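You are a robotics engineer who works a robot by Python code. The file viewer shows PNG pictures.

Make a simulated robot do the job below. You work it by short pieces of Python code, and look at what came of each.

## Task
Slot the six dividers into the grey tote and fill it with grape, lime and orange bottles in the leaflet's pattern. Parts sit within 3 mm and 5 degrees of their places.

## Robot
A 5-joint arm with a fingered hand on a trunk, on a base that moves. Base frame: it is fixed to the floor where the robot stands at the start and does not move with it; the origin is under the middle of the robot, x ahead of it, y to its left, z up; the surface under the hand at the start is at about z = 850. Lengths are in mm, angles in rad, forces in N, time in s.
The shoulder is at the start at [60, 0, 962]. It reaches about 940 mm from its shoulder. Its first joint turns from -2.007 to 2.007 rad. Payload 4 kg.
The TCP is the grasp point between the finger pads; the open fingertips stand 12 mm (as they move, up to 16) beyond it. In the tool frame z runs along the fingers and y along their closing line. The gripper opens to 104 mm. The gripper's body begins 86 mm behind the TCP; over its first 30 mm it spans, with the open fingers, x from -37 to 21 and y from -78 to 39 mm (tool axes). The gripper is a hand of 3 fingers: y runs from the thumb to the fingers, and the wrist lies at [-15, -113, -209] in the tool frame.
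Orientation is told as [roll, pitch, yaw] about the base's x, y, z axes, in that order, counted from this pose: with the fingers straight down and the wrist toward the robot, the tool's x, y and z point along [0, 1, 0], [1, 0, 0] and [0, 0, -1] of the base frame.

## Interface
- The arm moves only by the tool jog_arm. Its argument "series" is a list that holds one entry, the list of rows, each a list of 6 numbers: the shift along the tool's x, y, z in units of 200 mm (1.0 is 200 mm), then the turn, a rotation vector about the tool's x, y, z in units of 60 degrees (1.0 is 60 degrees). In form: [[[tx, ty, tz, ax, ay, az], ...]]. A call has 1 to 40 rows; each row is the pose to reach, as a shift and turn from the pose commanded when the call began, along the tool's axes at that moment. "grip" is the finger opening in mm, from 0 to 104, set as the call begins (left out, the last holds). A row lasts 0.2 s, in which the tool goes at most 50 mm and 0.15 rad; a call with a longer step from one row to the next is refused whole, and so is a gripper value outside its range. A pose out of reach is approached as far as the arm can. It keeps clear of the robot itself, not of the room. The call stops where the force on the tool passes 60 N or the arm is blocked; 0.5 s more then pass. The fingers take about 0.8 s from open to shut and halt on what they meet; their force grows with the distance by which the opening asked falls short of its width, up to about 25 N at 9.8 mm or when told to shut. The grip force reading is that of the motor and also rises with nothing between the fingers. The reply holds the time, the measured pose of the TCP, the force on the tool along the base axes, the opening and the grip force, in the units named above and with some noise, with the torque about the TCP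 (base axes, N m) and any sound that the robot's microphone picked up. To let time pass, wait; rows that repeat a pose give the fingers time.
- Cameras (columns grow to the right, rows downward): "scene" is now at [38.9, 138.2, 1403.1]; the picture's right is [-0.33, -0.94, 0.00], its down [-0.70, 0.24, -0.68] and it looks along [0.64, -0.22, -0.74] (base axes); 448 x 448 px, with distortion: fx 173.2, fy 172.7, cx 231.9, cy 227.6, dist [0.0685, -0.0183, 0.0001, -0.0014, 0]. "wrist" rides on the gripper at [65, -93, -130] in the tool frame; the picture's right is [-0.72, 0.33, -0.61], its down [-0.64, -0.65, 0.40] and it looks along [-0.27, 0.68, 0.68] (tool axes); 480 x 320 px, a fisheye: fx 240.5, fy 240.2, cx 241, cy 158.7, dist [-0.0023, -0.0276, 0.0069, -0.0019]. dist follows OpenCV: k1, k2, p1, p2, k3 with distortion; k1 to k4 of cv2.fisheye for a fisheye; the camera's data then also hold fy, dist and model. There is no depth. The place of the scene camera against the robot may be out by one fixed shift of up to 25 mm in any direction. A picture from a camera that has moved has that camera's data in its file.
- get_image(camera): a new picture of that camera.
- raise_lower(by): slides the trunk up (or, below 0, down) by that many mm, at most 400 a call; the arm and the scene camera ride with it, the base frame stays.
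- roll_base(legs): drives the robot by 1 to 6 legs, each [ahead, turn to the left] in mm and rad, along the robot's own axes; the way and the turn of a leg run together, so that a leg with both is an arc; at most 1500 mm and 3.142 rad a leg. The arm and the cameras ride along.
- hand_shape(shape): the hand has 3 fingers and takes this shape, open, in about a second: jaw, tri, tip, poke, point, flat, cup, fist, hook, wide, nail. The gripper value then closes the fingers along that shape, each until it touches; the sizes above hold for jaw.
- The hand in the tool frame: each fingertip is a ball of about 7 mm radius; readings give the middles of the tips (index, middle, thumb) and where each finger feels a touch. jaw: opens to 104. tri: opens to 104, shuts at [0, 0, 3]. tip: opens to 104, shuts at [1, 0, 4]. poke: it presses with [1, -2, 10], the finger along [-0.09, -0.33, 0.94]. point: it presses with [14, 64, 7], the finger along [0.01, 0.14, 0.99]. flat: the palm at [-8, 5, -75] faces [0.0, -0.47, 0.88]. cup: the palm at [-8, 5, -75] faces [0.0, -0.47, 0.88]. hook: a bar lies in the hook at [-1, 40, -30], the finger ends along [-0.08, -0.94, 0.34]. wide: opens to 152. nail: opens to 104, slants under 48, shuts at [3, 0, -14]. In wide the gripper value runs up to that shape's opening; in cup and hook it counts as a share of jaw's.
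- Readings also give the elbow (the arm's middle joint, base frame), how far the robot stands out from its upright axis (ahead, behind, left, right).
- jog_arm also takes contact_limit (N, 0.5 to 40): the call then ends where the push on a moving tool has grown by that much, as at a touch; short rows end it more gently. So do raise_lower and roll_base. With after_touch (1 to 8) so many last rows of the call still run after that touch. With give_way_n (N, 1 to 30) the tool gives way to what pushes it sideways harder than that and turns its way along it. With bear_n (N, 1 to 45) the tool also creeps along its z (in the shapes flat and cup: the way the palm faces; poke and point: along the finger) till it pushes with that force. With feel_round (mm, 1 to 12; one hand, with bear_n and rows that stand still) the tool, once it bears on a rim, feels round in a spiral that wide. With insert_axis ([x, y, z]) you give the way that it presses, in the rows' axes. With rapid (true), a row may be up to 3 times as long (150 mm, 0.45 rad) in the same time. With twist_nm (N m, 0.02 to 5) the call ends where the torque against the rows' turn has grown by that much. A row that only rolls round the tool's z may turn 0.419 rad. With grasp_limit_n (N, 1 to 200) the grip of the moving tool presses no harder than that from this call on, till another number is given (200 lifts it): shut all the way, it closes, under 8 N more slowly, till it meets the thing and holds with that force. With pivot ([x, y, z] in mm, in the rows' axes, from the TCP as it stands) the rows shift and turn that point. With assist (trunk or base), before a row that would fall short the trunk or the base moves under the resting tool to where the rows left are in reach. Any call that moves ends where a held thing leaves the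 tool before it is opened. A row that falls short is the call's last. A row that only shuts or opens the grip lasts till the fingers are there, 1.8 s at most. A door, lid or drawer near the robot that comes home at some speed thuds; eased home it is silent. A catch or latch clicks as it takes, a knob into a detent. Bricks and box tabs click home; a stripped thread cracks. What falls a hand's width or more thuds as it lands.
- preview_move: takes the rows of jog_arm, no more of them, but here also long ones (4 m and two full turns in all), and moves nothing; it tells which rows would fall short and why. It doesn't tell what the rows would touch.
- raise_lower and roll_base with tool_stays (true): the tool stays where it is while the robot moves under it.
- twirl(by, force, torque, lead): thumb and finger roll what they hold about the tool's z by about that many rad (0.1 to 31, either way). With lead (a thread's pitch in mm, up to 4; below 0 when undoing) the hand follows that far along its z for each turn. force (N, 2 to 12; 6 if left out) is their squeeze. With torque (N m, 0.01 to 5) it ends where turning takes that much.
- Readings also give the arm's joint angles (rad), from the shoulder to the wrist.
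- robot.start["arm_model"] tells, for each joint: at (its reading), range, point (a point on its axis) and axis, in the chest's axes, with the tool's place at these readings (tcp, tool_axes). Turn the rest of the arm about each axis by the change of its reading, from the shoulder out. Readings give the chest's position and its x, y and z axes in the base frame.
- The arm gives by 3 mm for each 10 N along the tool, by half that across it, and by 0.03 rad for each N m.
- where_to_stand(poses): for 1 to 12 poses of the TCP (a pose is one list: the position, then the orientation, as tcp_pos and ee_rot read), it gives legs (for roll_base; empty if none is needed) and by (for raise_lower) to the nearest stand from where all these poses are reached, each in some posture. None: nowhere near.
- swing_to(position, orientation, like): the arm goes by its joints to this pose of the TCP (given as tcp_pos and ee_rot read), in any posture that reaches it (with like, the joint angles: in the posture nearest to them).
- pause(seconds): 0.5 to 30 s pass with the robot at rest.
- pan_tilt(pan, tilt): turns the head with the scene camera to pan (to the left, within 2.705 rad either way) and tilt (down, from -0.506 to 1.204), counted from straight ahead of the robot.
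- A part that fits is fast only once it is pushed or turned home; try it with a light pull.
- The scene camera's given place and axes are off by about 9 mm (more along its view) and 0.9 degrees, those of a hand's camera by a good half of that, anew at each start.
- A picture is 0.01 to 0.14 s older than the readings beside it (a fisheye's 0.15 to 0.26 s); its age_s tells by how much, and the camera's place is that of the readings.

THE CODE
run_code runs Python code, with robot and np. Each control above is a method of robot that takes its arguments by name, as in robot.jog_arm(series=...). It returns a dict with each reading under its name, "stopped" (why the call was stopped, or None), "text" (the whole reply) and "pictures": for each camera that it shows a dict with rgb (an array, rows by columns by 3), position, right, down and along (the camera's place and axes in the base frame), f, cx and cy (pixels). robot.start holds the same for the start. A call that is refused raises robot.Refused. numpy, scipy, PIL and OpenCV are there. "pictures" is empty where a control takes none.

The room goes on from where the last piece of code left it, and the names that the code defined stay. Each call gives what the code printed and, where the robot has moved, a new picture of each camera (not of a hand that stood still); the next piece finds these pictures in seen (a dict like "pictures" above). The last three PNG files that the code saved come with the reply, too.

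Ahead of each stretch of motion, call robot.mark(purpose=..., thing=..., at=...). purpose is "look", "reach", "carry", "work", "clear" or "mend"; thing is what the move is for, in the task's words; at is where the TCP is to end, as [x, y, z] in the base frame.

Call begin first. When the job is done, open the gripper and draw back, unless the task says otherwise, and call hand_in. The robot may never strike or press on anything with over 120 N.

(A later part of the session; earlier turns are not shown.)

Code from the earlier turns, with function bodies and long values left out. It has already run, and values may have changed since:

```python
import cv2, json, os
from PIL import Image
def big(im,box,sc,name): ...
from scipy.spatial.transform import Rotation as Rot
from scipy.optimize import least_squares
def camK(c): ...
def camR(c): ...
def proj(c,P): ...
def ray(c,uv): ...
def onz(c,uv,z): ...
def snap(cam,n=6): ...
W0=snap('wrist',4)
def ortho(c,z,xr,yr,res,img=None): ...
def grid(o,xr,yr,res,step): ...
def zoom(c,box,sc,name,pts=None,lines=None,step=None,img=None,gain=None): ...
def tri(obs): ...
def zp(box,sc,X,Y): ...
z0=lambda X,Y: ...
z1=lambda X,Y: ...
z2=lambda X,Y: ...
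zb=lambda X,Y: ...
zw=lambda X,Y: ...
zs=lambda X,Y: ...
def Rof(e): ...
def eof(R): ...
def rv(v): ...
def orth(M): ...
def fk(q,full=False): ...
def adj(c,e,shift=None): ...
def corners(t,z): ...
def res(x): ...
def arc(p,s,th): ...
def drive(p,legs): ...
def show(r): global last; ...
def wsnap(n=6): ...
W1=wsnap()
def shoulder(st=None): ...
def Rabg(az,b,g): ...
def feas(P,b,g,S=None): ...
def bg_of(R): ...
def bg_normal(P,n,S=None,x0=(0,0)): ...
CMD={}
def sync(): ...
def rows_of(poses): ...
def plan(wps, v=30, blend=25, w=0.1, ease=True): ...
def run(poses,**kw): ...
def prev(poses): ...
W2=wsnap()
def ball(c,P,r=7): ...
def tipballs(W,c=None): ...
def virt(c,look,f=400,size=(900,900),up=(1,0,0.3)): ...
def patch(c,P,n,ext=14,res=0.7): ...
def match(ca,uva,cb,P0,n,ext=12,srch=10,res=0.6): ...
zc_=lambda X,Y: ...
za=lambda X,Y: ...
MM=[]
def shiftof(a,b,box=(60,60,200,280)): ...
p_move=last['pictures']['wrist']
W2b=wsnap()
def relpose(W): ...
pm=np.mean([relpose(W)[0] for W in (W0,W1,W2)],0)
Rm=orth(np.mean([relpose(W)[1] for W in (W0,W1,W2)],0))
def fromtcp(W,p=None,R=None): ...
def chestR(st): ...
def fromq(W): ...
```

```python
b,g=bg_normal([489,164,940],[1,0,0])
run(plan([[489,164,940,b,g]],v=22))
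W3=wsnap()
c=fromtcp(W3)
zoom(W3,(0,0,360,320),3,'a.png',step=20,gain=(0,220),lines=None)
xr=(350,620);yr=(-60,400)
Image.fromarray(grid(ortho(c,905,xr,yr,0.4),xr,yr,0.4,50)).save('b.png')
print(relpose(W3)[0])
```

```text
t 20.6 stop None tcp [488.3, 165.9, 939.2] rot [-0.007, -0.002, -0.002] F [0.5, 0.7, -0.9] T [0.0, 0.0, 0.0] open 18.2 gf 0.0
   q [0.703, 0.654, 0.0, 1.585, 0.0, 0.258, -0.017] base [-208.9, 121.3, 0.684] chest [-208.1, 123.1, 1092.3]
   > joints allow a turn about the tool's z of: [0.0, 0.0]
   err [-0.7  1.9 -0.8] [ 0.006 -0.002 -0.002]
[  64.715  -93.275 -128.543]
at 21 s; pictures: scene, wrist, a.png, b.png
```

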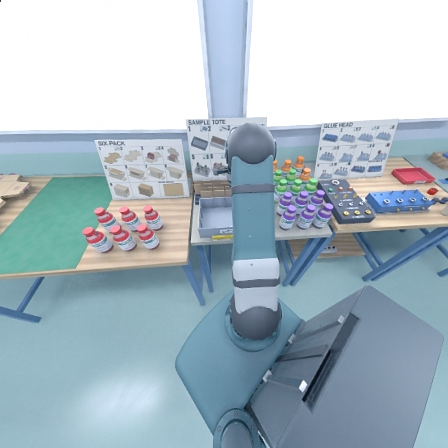

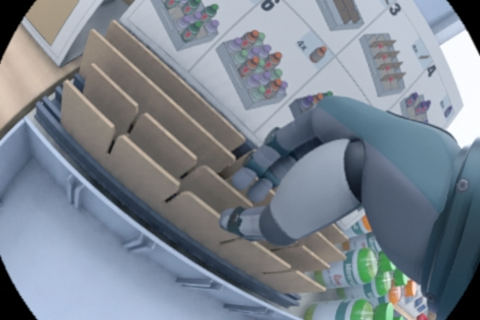

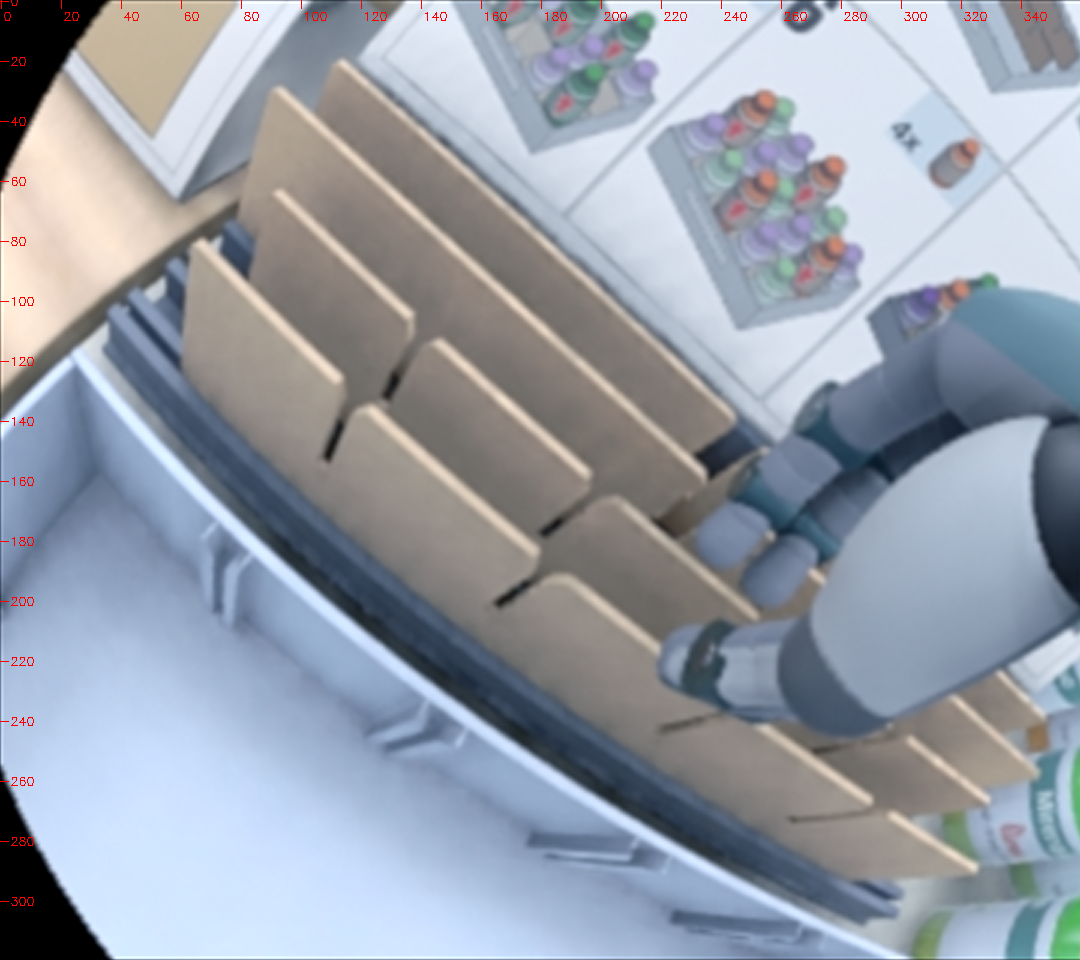

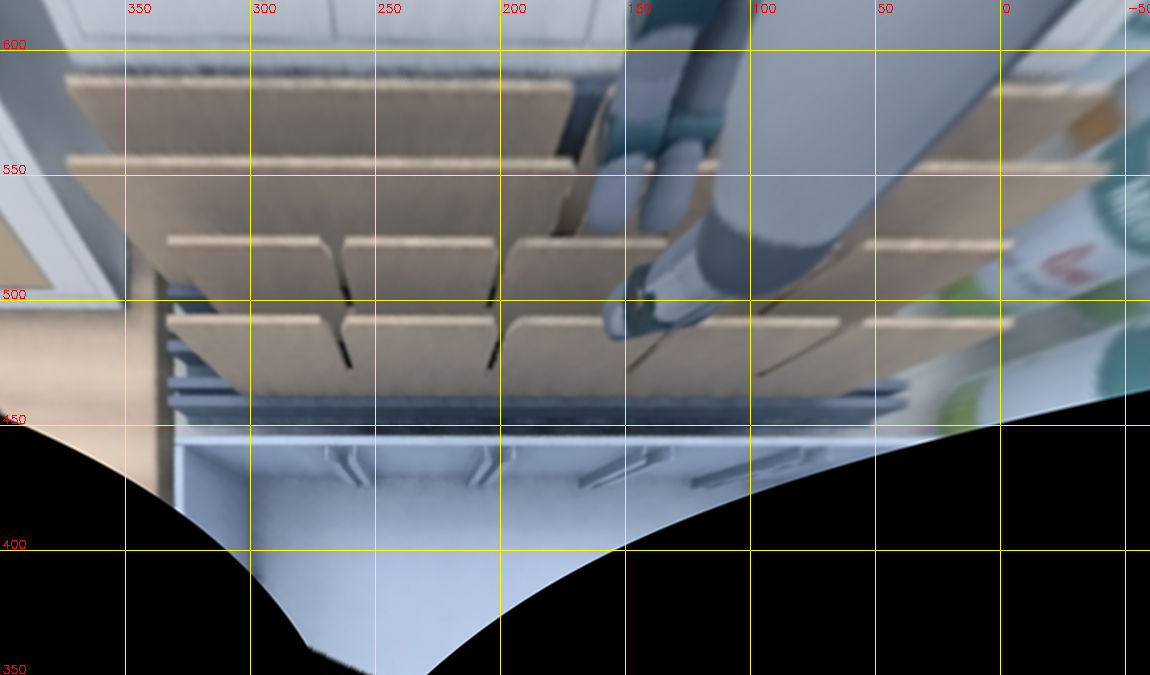

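```python
from scipy.ndimage import map_coordinates, gaussian_filter1d
CAL=np.zeros(6)
def wc(W,cal=None,dv=None):
    cal=CAL if cal is None else cal
    dv=W.get('dv',np.zeros(6)) if dv is None else dv
    Rt=rv(dv[3:])@W['R'];c=dict(W);c['position']=W['tcp']+dv[:3]+Rt@(pm+cal[:3]);c['right'],c['down'],c['along']=(Rt@rv(cal[3:])@Rm).T
    return c
def gray(W):
    if 'g' not in W: W['g']=W['f32'].mean(2)
    return W['g']
def inside(uv,m=3): return (uv[...,0]>m)&(uv[...,0]<479-m)&(uv[...,1]>m)&(uv[...,1]<319-m)&(np.hypot(uv[...,0]-241,uv[...,1]-159)<240)
def prof(W,P,d,half,t,tw,img=None,c=None):
    c=c or wc(W);s=np.arange(-half,half+1e-6,0.1);tt=np.linspace(-tw,tw,7)
    Q=np.array(P)+s[:,None,None]*np.array(d,float)+tt[None,:,None]*np.array(t,float)
    uv=proj(c,Q.reshape(-1,3))
    if not inside(uv).all(): return None,None
    I=map_coordinates(gray(W) if img is None else img,[uv[:,1],uv[:,0]],order=3,prefilter=False,mode='nearest').reshape(len(s),7).mean(1)
    return s,I
def ridge(W,P,d,t,half=6,tw=3,mn=12,c=None,wmax=6.5):
    c=c or wc(W);s,I=prof(W,P,d,half+3,t,tw,c=c)
    if s is None:return None
    G=np.gradient(gaussian_filter1d(I,2),s)
    best=None
    ok=np.abs(s)<=half+2
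    ups=[i for i in range(1,len(s)-1) if G[i]>G[i-1] and G[i]>=G[i+1] and G[i]>0 and ok[i]]
    dns=[i for i in range(1,len(s)-1) if G[i]<G[i-1] and G[i]<=G[i+1] and G[i]<0 and ok[i]]
    for i in ups:
        for j in dns:
            if 1.5<s[j]-s[i]<wmax:
                sc=min(G[i],-G[j])
                if best is None or sc>best[0]:best=(sc,i,j)
    if best is None or best[0]<mn/3:return None
    _,i,j=best
    return proj(c,np.array(P)+np.array(d)*(s[i]+s[j])/2)[0],s[j]-s[i],(s[i]+s[j])/2
def edge(W,P,d,t,sign,half=5,tw=0.7,mn=2.5,c=None,img=None):
    c=c or wc(W);s,I=prof(W,P,d,half,t,tw,c=c,img=img)
    if s is None:return None
    G=np.gradient(gaussian_filter1d(I,2),s);G=G*sign if sign else np.abs(G);i=G.argmax()
    if i<4 or i>len(s)-5 or G[i]<mn:return None
    return proj(c,np.array(P)+np.array(d)*s[i])[0],G[i],s[i]
# finger mask (grip ~18 mm) in picture coordinates
def finger_poly(W):
    if W['st']['opening']>60: return np.array([(188,275),(210,238),(250,215),(270,180),(243,150),(260,120),(320,88),(480,120),(480,320),(400,320),(360,208),(285,262),(255,288),(205,294)])
    return np.array([(212,222),(220,202),(226,175),(240,150),(268,122),(320,88),(480,120),(480,320),(400,320),(360,212),(290,250),(245,247)])
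def free(W,uv): return cv2.pointPolygonTest(finger_poly(W).astype(np.float32),(float(uv[0]),float(uv[1])),True)<-3
PAR=dict(tx=344.,ty=165.,tyaw=0.,TL=336.,TW=203.,tz=895.,dz=905.,dyaw=0.,d1=491.,d2=522.,d3=554.,d4=585.,dy1=163.5,dy2=163.5,DL=337.,dy3=272.,dy4=272.,dy5=59.,dy6=59.,DS=202.,pit=67.)
def TT(p,x,y,z): 
    c_,s_=np.cos(p['tyaw']),np.sin(p['tyaw']);return np.array([p['tx']+c_*x-s_*y,p['ty']+s_*x+c_*y,z])
def DD(p,i,y,dx=0): return np.array([p['d%d'%i]+dx-p['dyaw']*(y-164),y,p['dz']])
def LINE(p,key):
    k=key[0]
    if k=='back':return TT(p,p['TW']/2,-100,p['tz']),TT(p,p['TW']/2,100,p['tz'])
    if k=='front':return TT(p,-p['TW']/2,-100,p['tz']),TT(p,-p['TW']/2,100,p['tz'])
    if k=='left':return TT(p,-100,p['TL']/2,p['tz']),TT(p,100,p['TL']/2,p['tz'])
    if k=='right':return TT(p,-100,-p['TL']/2,p['tz']),TT(p,100,-p['TL']/2,p['tz'])
    if k=='top':return DD(p,key[1],0),DD(p,key[1],300)
    if k=='end':
        n=key[1];row=[0,1,2,3,4,3,4][n];y=p['dy%d'%n]+key[2]*(p['DL'] if n<3 else p['DS'])/2
        return DD(p,row,y,-5),DD(p,row,y,5)
OBS=[]
def collect(W,rows=(1,2,3,4),shorts=(3,4,5,6),rim=('back','front','left','right'),half=6,skip=None):
    p=PAR;out=[];c=wc(W);gray(W)
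    def add(key,m,sg):
        if m is not None and free(W,m[0]) and not(skip and skip(key,m[0])):out.append((W,key,m[0],sg))
    for k in rim:
        A,B=LINE(p,(k,));t=(B-A)/200;d=np.cross(t,[0,0,1]);Ln=p['TL'] if k in('back','front') else p['TW']
        ss=[-155,-140,-120,-80,-67,-52,-14,0,14,52,67,80,120,140,155] if k in('back','front') else [-88,-75,-62,-50,-12,0,12,50,62,75,88]
        for s in ss: add((k,),ridge(W,(A+B)/2+t*s,d,t,half=half,c=c),0.35)
    for i in rows:
        ys=[p['dy%d'%i]+k*67+o for k in range(-2,3) for o in(-15,15)] if i<3 else [p['dy%d'%n]+o for n in(i,i+2) if n in shorts for o in(-85,-50,-17,17,50,85)]
        for y in ys:add(('top',i),ridge(W,DD(p,i,y),[1,0,0],[0,1,0],half=half,c=c),0.35)
        for n in([i] if i<3 else [n for n in(i,i+2) if n in shorts]):
            for sg in(1,-1):
                A,B=LINE(p,('end',n,sg));P=(A+B)/2
                m=ridge(W,P-[0,sg*8,0],[1,0,0],[0,1,0],half=half,tw=2,c=c)
                if m is not None and free(W,m[0]):add(('end',n,sg),edge(W,P+[m[2],0,0],[0,1,0],[1,0,0],-sg,half=5,c=c),0.5)
    return out
def lres(c,A,B,uv):
    n=np.cross(A-c['position'],B-c['position']);n/=np.linalg.norm(n);return 240*ray(c,uv)@n
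PTS=[]  # free points: list of [(W,uv),...]
def solve(views,keys=None,prior={},extra=None,verbose=True,sv=(0.3,0.001)):
    global CAL
    keys=keys or list(PAR);nv=len(views);ids={id(W):i for i,W in enumerate(views)}
    grp={}
    for W,key,uv,sg in OBS:
        if id(W) in ids:grp.setdefault((ids[id(W)],key),[]).append((uv,sg))
    rays={k:(ray(dict(views[k[0]],right=np.array([1.,0,0]),down=np.array([0,1.,0]),along=np.array([0,0,1.])),np.array([o[0] for o in v])),np.array([o[1] for o in v])) for k,v in grp.items()}
    pts=[[(ids[id(W)],ray(dict(W,right=np.array([1.,0,0]),down=np.array([0,1.,0]),along=np.array([0,0,1.])),uv)[0]) for W,uv in ob if id(W) in ids] for ob in PTS];pts=[q for q in pts if len(q)>1]
    p0=dict(PAR);sc=np.array([0.005 if 'yaw' in k else 1. for k in keys])
    def un(x):
        p=dict(p0);p.update({k:p0[k]+x[6+i]*sc[i] for i,k in enumerate(keys)})
        return x[:6]*[1,1,1,.005,.005,.005],p,x[6+len(keys):].reshape(nv,6)*[1,1,1,.005,.005,.005]
    def f(x,det=False):
        cal,p,dv=un(x);o=[cal[:3]/3.5,cal[3:]/0.007];dd={}
        for i,W in enumerate(views):
            s_=W.get('sv',sv);o+=[dv[i,:3]/s_[0],dv[i,3:]/s_[1]]
        o.append(np.array([(p[k]-p0[k])/(30*sc[i]) for i,k in enumerate(keys)]))
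        o.append(np.array([(p[k]-v[0])/v[1] for k,v in prior.items()]))
        C=[];Rc=[]
        for i,W in enumerate(views):
            Rt=rv(dv[i,3:])@W['R'];C.append(W['tcp']+dv[i,:3]+Rt@(pm+cal[:3]));Rc.append(Rt@rv(cal[3:])@Rm)
        for (i,key),(d,sg) in rays.items():
            A,B=LINE(p,key) if key[0]!='held' else HELD(p,key,views[i],dv[i])
            n=np.cross(A-C[i],B-C[i]);n/=np.linalg.norm(n);e=240*d@(Rc[i].T@n);dd[(i,key)]=e
            e=e/sg;o.append(np.sign(e)*np.sqrt(4*np.log1p(e*e/4)))
        for q in pts:
            ds=[Rc[i]@d for i,d in q];Ms=[np.eye(3)-np.outer(d,d) for d in ds]
            P=np.linalg.solve(sum(Ms),sum(M@C[i] for M,(i,_) in zip(Ms,q)))
            for M,(i,_) in zip(Ms,q):
                e=240*M@(P-C[i])/np.linalg.norm(P-C[i])/0.3;o.append(np.sign(e)*np.sqrt(4*np.log1p(e*e/4)))
        if extra:o.append(extra(cal,p,dv))
        return dd if det else np.concatenate(o)
    x0=np.r_[CAL/[1,1,1,.005,.005,.005],np.zeros(len(keys)),np.concatenate([W.get('dv',np.zeros(6))/[1,1,1,.005,.005,.005] for W in views])]
    so=least_squares(f,x0,max_nfev=40);cal,p,dv=un(so.x);sd=np.sqrt(np.diag(np.linalg.inv(so.jac.T@so.jac)))
    CAL=cal;PAR.update(p)
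    for W,d in zip(views,dv):W['dv']=d
    if verbose:
        print('chi2',round(so.cost*2,1),'n',len(so.fun),'cal',cal[:3].round(2),cal[3:].round(4),'sd',sd[:3].round(2),(sd[3:6]*.005).round(4))
        print(' '.join('%s=%.4g(%.2g)'%(k,p[k],sd[6+i]*sc[i]) if 'yaw' in k else '%s=%.1f(%.1f)'%(k,p[k],sd[6+i]) for i,k in enumerate(keys)))
        for i,d in enumerate(dv):print('  view',i,d[:3].round(2),d[3:].round(4))
        bad=[(k,np.round(v,1).tolist()) for k,v in f(so.x,True).items() if np.abs(np.median(v))>0.6]
        print('  off:',bad)
def model_lines(p=None,rows=(1,2,3,4)):
    p=p or PAR;L=[];a,b=p['TW']/2,p['TL']/2
    cs=[TT(p,a,b,p['tz']),TT(p,a,-b,p['tz']),TT(p,-a,-b,p['tz']),TT(p,-a,b,p['tz'])]
    L+=[(cs[i],cs[(i+1)%4]) for i in range(4)]
    for n in range(1,7):
        if [0,1,2,3,4,3,4][n] in rows:L+=[LINE(p,('end',n,1)),LINE(p,('end',n,-1))]
    return L
VIEWS=[W1,W2b,W3]
for it in range(2):
    OBS[:]=sum([collect(W) for W in VIEWS],[])
    if it==0:
        for uv in [za(783,30),za(762,132),za(823,190),za(897,155),za(945,180),za(645,62),za(590,237),za(560,180),za(752,335),za(690,175)]:
            ob=[(W2b,uv)]
            for W in (W1,W3):
                m,s_,_=match(wc(W2b),uv,wc(W),[620,0,910],[-0.89,0,0.45],ext=10,srch=10)
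                if m is not None and s_>0.9 and inside(m,12):ob.append((W,m))
            PTS.append(ob)
    solve(VIEWS)
print(len(OBS))
zoom(wc(W3),(0,0,360,320),3,'a.png',pts=[o[2] for o in OBS if o[0] is W3],lines=model_lines())
```

```text
chi2 34.4 n 293 cal [1.42 0.91 0.26] [-0.    -0.006  0.005] sd [3.17 3.06 3.45] [0.003 0.002 0.006]
tx=345.3(13.7) ty=165.7(13.7) tyaw=-0.003526(0.0061) TL=336.3(26.9) TW=203.6(26.9) tz=896.3(3.6) dz=910.3(3.6) dyaw=-0.004384(0.0063) d1=489.4(3.2) d2=519.7(3.2) d3=550.1(3.2) d4=580.4(3.3) dy1=165.3(3.4) dy2=165.1(3.4) DL=329.7(1.3) dy3=270.3(3.5) dy4=270.0(3.6) dy5=60.0(3.5) dy6=60.4(3.6) DS=196.2(0.8) pit=67.0(30.0)
  view 0 [-0.12  0.06  0.06] [ 0.001  0.    -0.001]
  view 1 [ 0.3  -0.2  -0.13] [-0.001 -0.     0.   ]
  view 2 [-0.18  0.13  0.07] [-0.     0.     0.001]
  off: [((0, ('end', 4, -1)), [0.7]), ((1, ('end', 5, -1)), [2.1]), ((2, ('end', 4, -1)), [-0.8])]
chi2 34.2 n 294 cal [1.5  0.79 0.18] [-0.    -0.006  0.005] sd [3.17 3.07 3.45] [0.003 0.002 0.006]
tx=345.2(13.7) ty=165.7(13.7) tyaw=-0.003659(0.0061) TL=336.4(26.9) TW=203.6(26.9) tz=896.4(3.6) dz=910.4(3.6) dyaw=-0.004562(0.0063) d1=489.2(3.2) d2=519.6(3.2) d3=550.0(3.2) d4=580.3(3.3) dy1=165.4(3.4) dy2=165.2(3.4) DL=329.6(1.3) dy3=270.4(3.5) dy4=270.0(3.6) dy5=60.0(3.5) dy6=60.4(3.6) DS=196.3(0.8) pit=67.0(30.0)
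  view 0 [-0.13  0.07  0.06] [ 0.001  0.    -0.001]
  view 1 [ 0.31 -0.19 -0.14] [-0.001 -0.     0.   ]
  view 2 [-0.18  0.13  0.08] [-0.001  0.     0.001]
  off: [((0, ('end', 4, -1)), [0.7]), ((1, ('end', 5, -1)), [1.7]), ((2, ('end', 4, -1)), [-0.8])]
165
at 21 s; pictures: a.png
```

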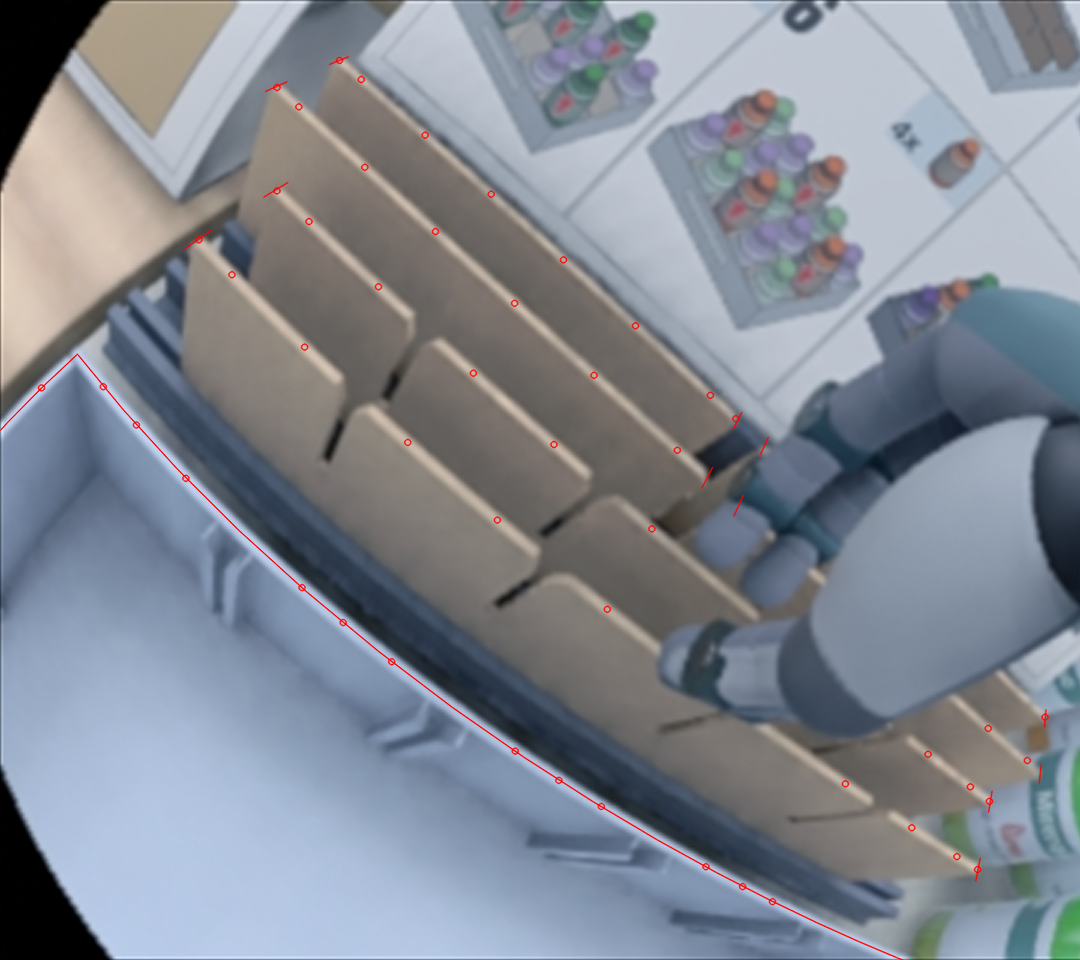

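```python
def intool(W,uv,axis,val):
    c=wc(W);o=W['R'].T@(c['position']-W['tcp']);d=W['R'].T@ray(c,uv)[0];return (o+d*(val-o[axis])/d[axis]).round(1)
zf=lambda X,Y:zp((205,135),9,X,Y)
print('index tip',intool(W2,zf(320,412),0,5.5),'middle tip',intool(W2,zf(456,523),0,-10.6),'thumb',intool(W2,zf(222,768),0,-0.6))
print('index knuckle side',intool(W2,zf(390,215),0,14),'centre',intool(W2,zf(450,285),0,6.5))
print('thumb knuckle side',intool(W2,zf(262,745),0,9))
z3=lambda X,Y:zp((0,0),3,X,Y)
print('2nd knuckle',intool(W3,z3(817,403),0,16))
zoom(wc(W3),(205,115,305,250),8,'a.png',step=10,gain=(0,220),lines=tipballs(W3,wc(W3)))
```

```text
index tip [ 5.5 20.5  0.8] middle tip [-10.6  20.6   0.5] thumb [ -0.6 -11.9   3.1]
index knuckle side [ 14.   28.4 -14.1] centre [  6.5  27.  -14.1]
thumb knuckle side [  9.  -22.8 -20. ]
2nd knuckle [ 16.   37.7 -37.9]
at 21 s; pictures: a.png
```

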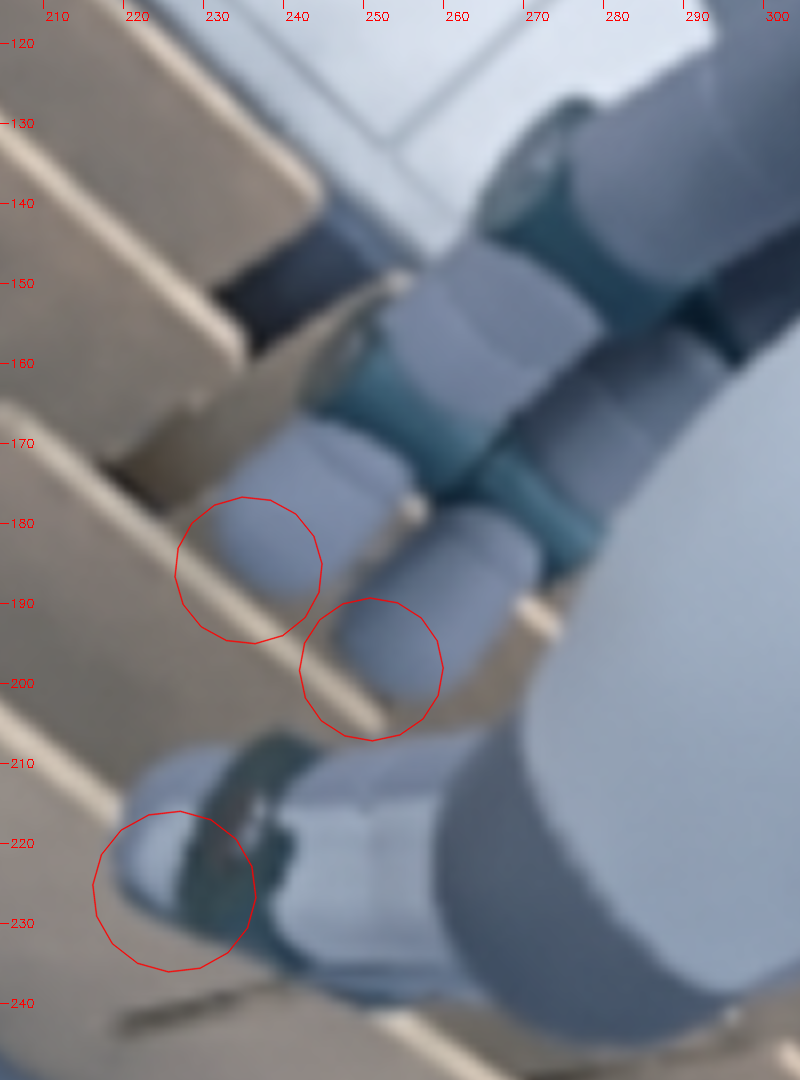

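```python
def rebias():
    # the commanded pose is taken as the measured one where they differ only by the steady offset
    CMD['P']=np.array(last['tcp_pos'],float)
rebias()
b,g=bg_normal([486.5,165.3,901],[1,0,0])
r=run(plan([[486.5,165.3,925,b,g],[486.5,165.3,901,b,g]],v=6,blend=5),grip=14,contact_limit=4)
print(r['fingertips'])
W4=wsnap()
if not r['stopped']:
    r=run([(CMD['P'],CMD['R'])]*3,grip=0)
    print(r['text'])
    W5=wsnap()
    Image.fromarray(np.hstack([zoom(wc(W),(190,130,300,260),5,None,step=10,gain=(0,220),lines=tipballs(W,wc(W))) for W in (W4,W5)])).save('a.png')
```

```text
t 22.9 stop stopped in row 8: the force on the tool changed by as much as was asked; the commanded pose now lies on the row's line, as far along as the tool got tcp [487.1, 164.0, 911.1] rot [-0.013, -0.002, -0.003] F [-0.5, 0.1, 2.4] T [-0.02, -0.07, 0.02] open 14.1 gf 0.0
   q [0.705, 0.698, 0.0, 1.6, 0.0, 0.195, -0.019] base [-208.9, 121.3, 0.684] chest [-208.4, 123.1, 1092.2]
   > touch: [-, [-10.5, 29.1, 1.7], -]
   > joints allow a turn about the tool's z of: [0.0, 0.0]
   > stopped in row 8: the force on the tool changed by as much as was asked; the commanded pose now lies on the row's line, as far along as the tool got
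   err [ 0.6 -1.3 10.1] [-0.001 -0.002 -0.003]
[[5.9, 14.2, 4.2], [-10.7, 13.3, 3.9], [0.5, -14.8, 2.0]]
at 23 s; pictures: scene, wrist
```

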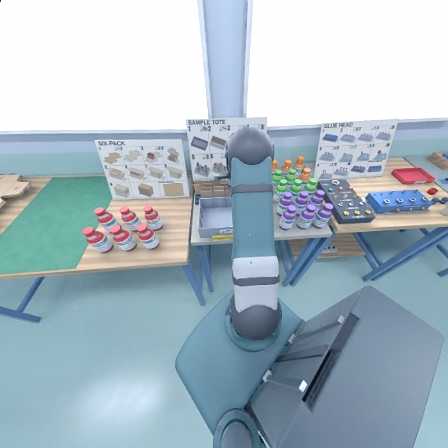

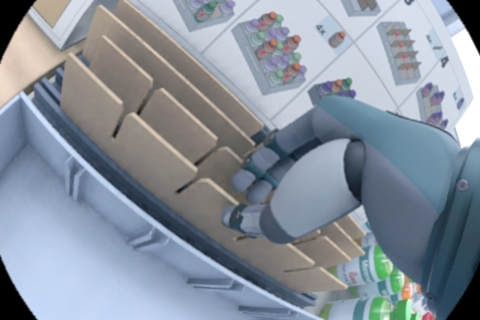

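```python
sync()
print('middle knuckle',intool(W3,(271,177),0,-10.6))
B5=-0.087
def bg_plate(P,n,lean=B5,S=None,x0=None):
    # tool y leans by 'lean' from the plate normal n (horizontal)
    n=np.array(n,float);n/=np.linalg.norm(n);m=np.array([0,np.cos(lean),np.sin(-lean)])
    so=least_squares(lambda v:feas(P,v[0],v[1],S)[0]@m-n,(lean,0) if x0 is None else x0); return so.x
b,g=bg_plate([487,165.3,905],[1,-0.003,0]);print(b,g)
r=run(plan([[487,165.3,910.5,b,g],[487,165.3,904.5,b,g]],v=2,blend=1,w=0.03,ease=False),grip=6.5,contact_limit=5)
print(r['fingertips'])
W4=wsnap()
zoom(wc(W4),(190,130,300,260),7,'a.png',step=10,gain=(0,220),lines=tipballs(W4,wc(W4)))
```

```text
middle knuckle [-10.6  31.1 -13.3]
-0.08707612553353493 -0.017506027090244493
t 24.5 stop stopped in row 6: the force on the tool changed by as much as was asked; the commanded pose now lies on the row's line, as far along as the tool got tcp [487.2, 163.7, 910.5] rot [-0.015, -0.087, -0.001] F [-1.5, -0.3, 1.1] T [-0.01, 0.02, 0.01] open 6.8 gf 8.3
   q [0.703, 0.675, 0.0, 1.681, 0.0, 0.052, -0.021] base [-208.9, 121.3, 0.684] chest [-208.5, 123.0, 1092.3]
   > touch: [[6.6, 1.9, 2.5], [-11.0, 1.9, 2.2], [-0.1, -1.1, 1.7]]
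   > joints allow a turn about the tool's z of: [0.0, 0.0]
   > stopped in row 6: the force on the tool changed by as much as was asked; the commanded pose now lies on the row's line, as far along as the tool got
   err [ 0.2 -1.6  6. ] [-0.003 -0.     0.001]
[[5.6, 8.2, 3.7], [-10.2, 9.1, 2.9], [-0.3, -5.8, 1.2]]
at 25 s; pictures: scene, wrist, a.png
```

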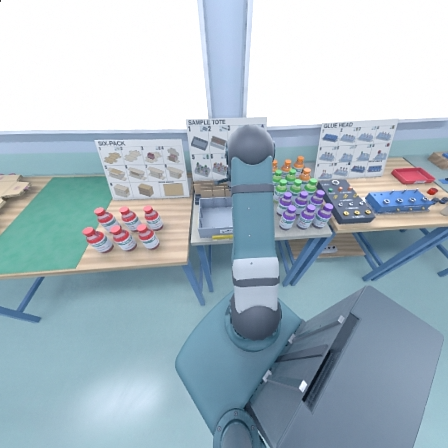

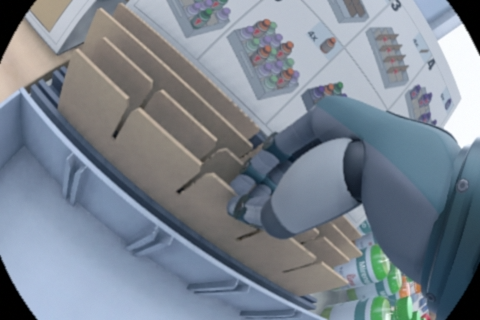

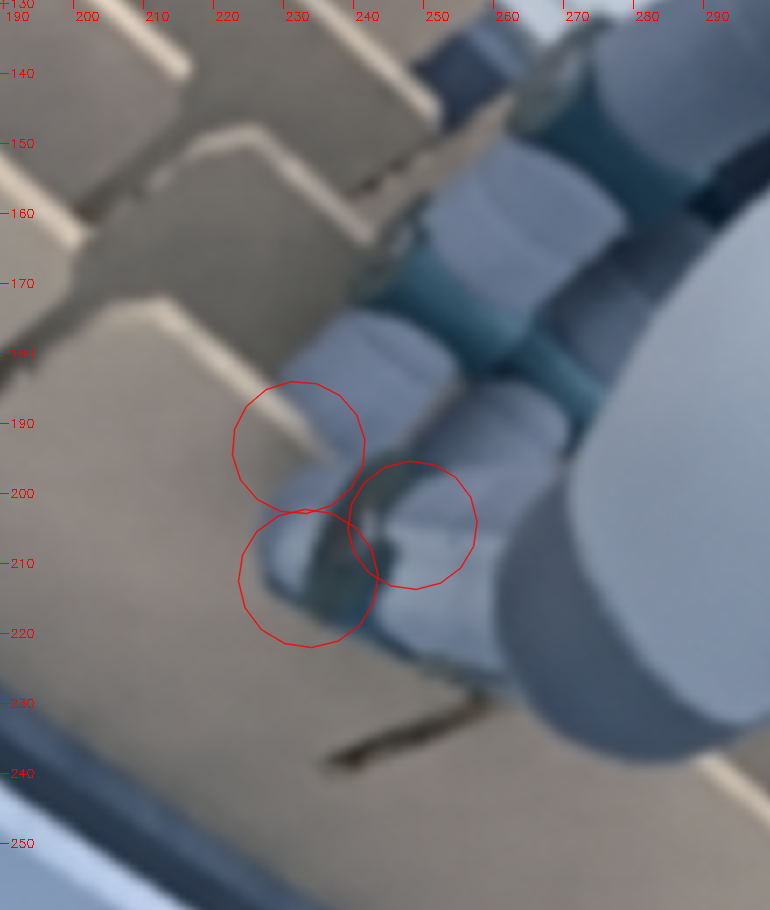

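```python
sync();B5=-0.12
robot.mark(purpose="mend",thing="first long divider",at=[485,165,904])
b,g=bg_plate([485,165,905],[1,-0.003,0],B5)
pp=[(CMD['P'],CMD['R'])]+plan([[485,165,910,b,g],[485,165,903,b,g]],v=2,blend=1,w=0.03,ease=False)
r=run(pp,grip=12,contact_limit=5)
print(r['fingertips'])
```

```text
t 26.6 stop None tcp [484.5, 166.4, 901.4] rot [-0.011, -0.118, 0.001] F [-2.0, 0.2, 2.6] T [-0.04, -0.09, -0.05] open 12.8 gf 0.1
   q [0.7, 0.681, 0.0, 1.717, 0.0, -0.017, -0.019] base [-209.0, 121.3, 0.684] chest [-208.6, 123.1, 1092.3]
   > touch: [-, [-10.7, 33.0, -3.0], -]
   > joints allow a turn about the tool's z of: [0.0, 0.0]
   err [-0.5  1.4 -1.6] [0.002 0.002 0.003]
[[6.3, 11.9, 4.5], [-11.0, 11.1, 3.0], [-0.1, -12.7, 3.2]]
at 27 s; pictures: scene, wrist
```

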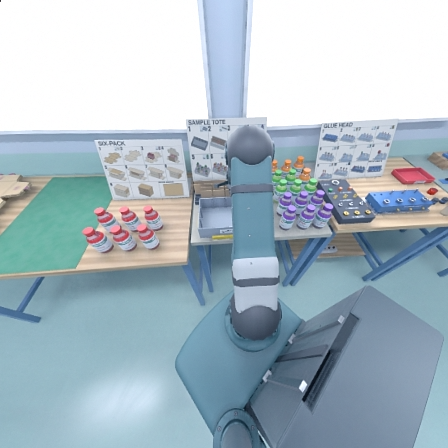

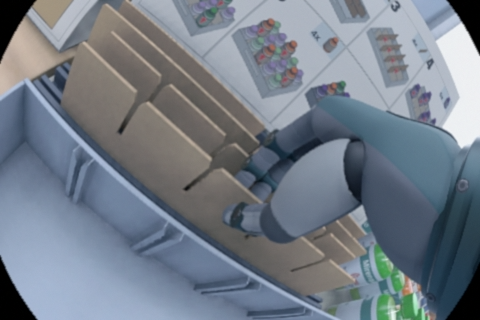

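```python
rebias()
robot.mark(purpose="reach",thing="first long divider",at=[486,166,902])
r=run(plan([[486.3,166,902,b,g]],v=0.7,ease=False),grip=0)
print(r['fingertips'])
W5=wsnap()
zoom(wc(W5),(0,0,360,320),3,'a.png',step=20,gain=(0,220),lines=model_lines())
```

```text
t 27.7 stop None tcp [487.8, 167.3, 901.6] rot [-0.015, -0.114, 0.004] F [-0.3, -0.4, 0.3] T [-0.06, 0.05, 0.03] open 0.1 gf 24.5
   q [0.7, 0.686, 0.0, 1.703, 0.0, -0.009, -0.019] base [-208.9, 121.3, 0.684] chest [-208.1, 123.1, 1092.3]
   > touch: [[7.0, 1.4, 3.1], [-12.3, 1.0, 3.3], [0.1, -1.3, 3.1]]
   > joints allow a turn about the tool's z of: [0.0, 0.0]
   err [ 1.5  1.3 -0.4] [-0.002  0.006  0.004]
[[5.3, 4.7, 3.0], [-11.1, 6.0, 3.9], [-0.4, -7.3, 1.9]]
at 28 s; pictures: scene, wrist, a.png
```

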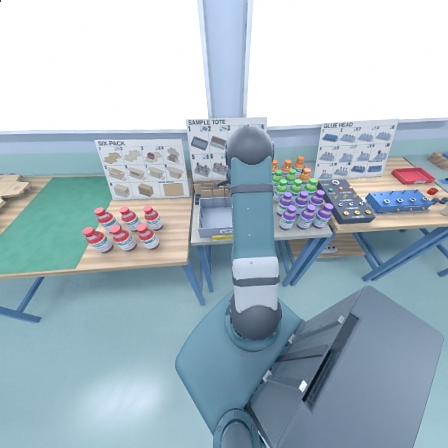

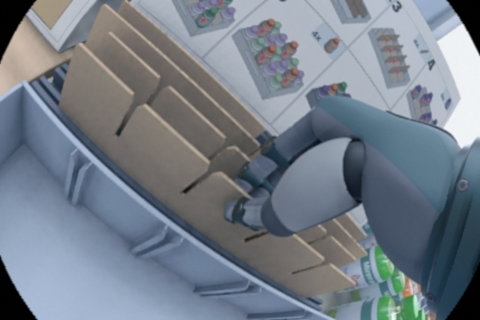

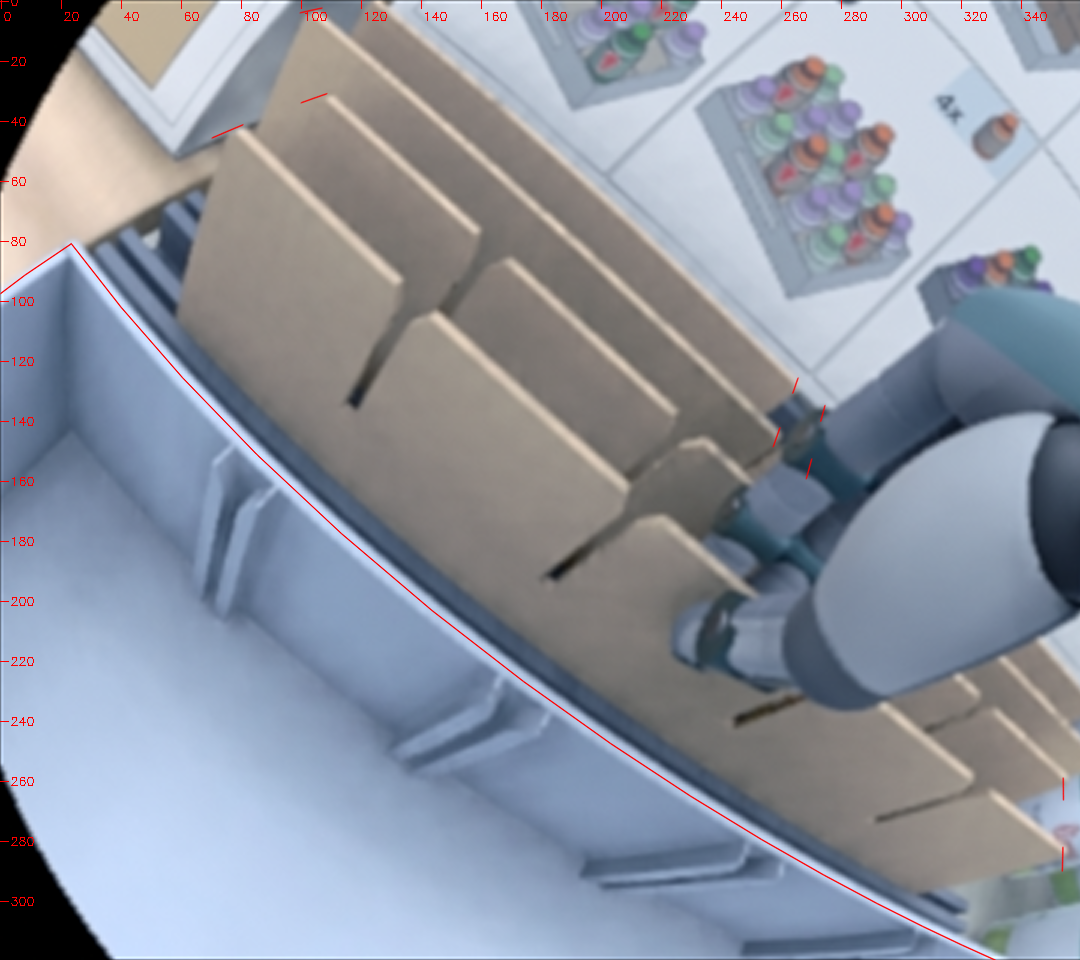

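```python
z5=lambda X,Y:zp((0,0),3,X,Y)
print('floor corner',tri([(wc(W5),z5(72,430)),(wc(W3),z5(95,470)),(wc(W2b),zc_(130,815))]))
rebias()
robot.mark(purpose="carry",thing="first long divider",at=[378,166,900])
b,g,_=bg_of(Rof(last['ee_rot']));print(b,g)
x0,y0=CMD['P'][:2]
b2,g2=bg_plate([378,166,1000],[1,0,0],b)
r=run(plan([[x0,y0,930,b,g,10],[x0,y0,1010,b,g,22],[378,166,1004,b2,g2,22]],blend=22))
print(r['fingertips'])
W6=wsnap()
zoom(wc(W6),(0,0,380,320),3,'a.png',step=20,gain=(0,230),lines=model_lines(rows=()))
```

```text
floor corner (array([444.248, 329.277, 832.368]), [[-0.7, -1.3], [1.1, 1.7], [-0.3, -0.5]])
-0.11412950565650914 -0.021631010887204226
t 30.8 stop None tcp [375.9, 163.9, 1005.9] rot [-0.015, -0.11, 0.001] F [-0.4, 0.2, -0.3] T [-0.05, 0.01, 0.02] open 0.3 gf 25.5
   q [0.707, 0.237, 0.0, 2.075, 0.0, 0.073, -0.023] base [-208.9, 121.3, 0.684] chest [-208.3, 123.1, 1092.3]
   > touch: [[4.0, 2.2, 2.0], [-8.5, 0.2, 3.5], [0.3, -2.2, 2.7]]
   > joints allow a turn about the tool's z of: [0.0, 0.0]
   err [-2.1 -2.1  1.9] [ 0.002  0.004 -0.001]
[[3.8, 6.4, 3.0], [-8.0, 4.4, 4.2], [1.0, -6.2, 2.0]]
at 31 s; pictures: scene, wrist, a.png
```

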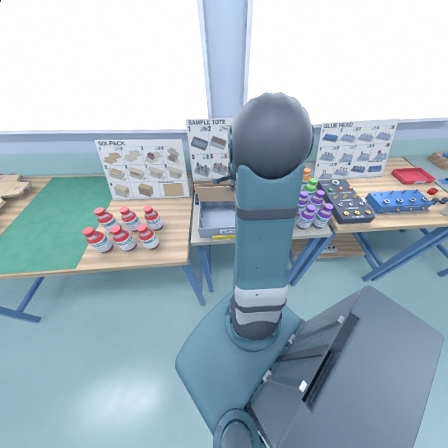

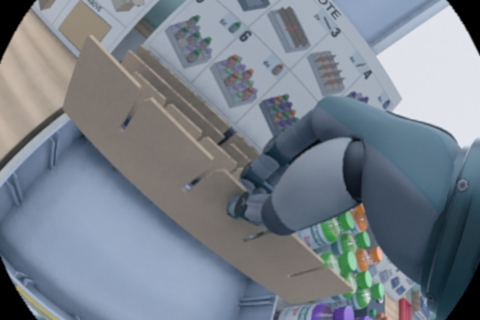

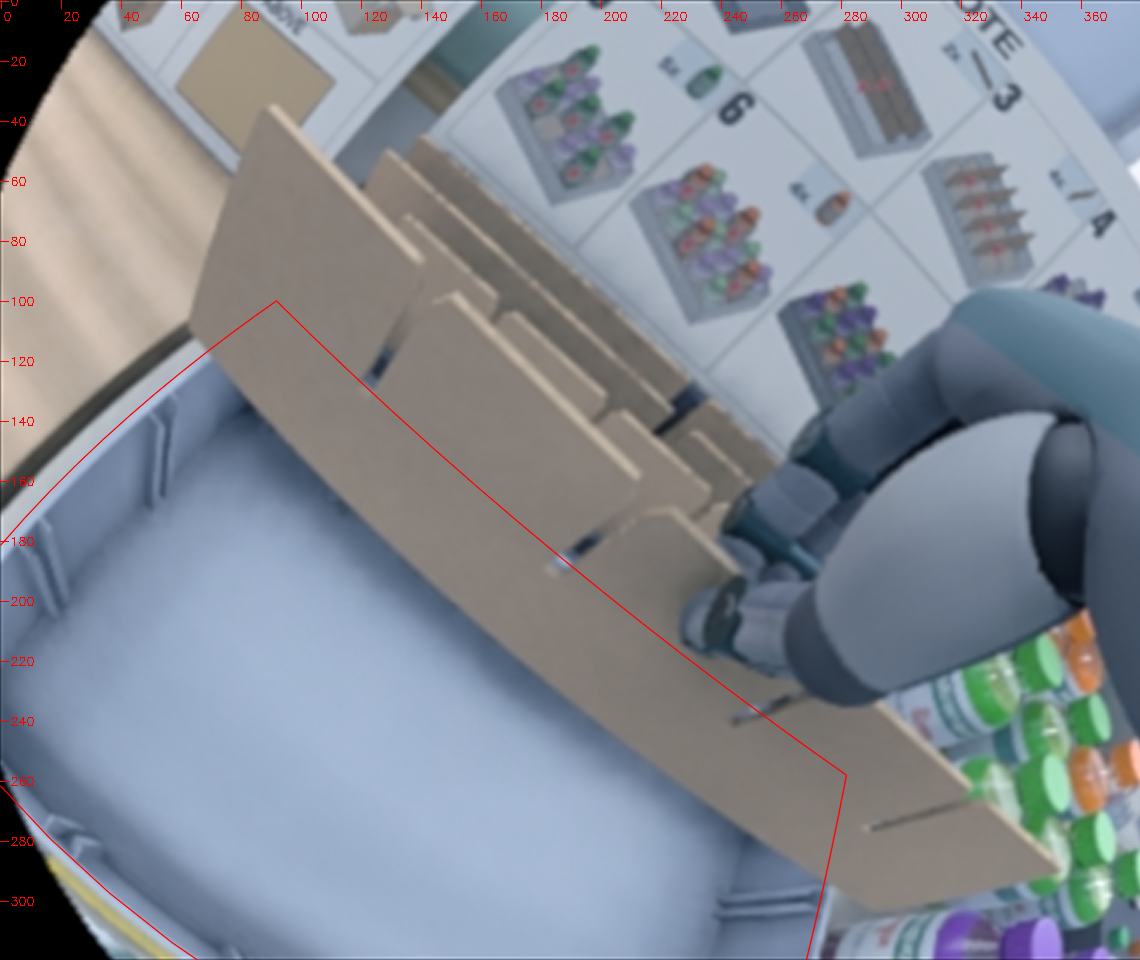

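```python
zoom(wc(W6),(0,90,110,210),9,'a.png',step=10,gain=(0,230),lines=model_lines(rows=()))
zoom(wc(W6),(220,250,330,320),9,'b.png',step=10,gain=(0,230),lines=model_lines(rows=()))
zoom(wc(W6),(0,240,110,320),9,'c.png',step=10,gain=(0,230),lines=model_lines(rows=()))
from collections import Counter
print(Counter([(VIEWS.index(o[0]) if False else [id(v) for v in VIEWS].index(id(o[0])),o[1]) for o in OBS if o[1][0] in('left','right','front','back')]))
```

```text
Counter({(1, ('back',)): 15, (0, ('back',)): 13, (2, ('back',)): 12, (0, ('left',)): 7, (1, ('left',)): 4, (2, ('left',)): 1})
at 31 s; pictures: a.png, b.png, c.png
```

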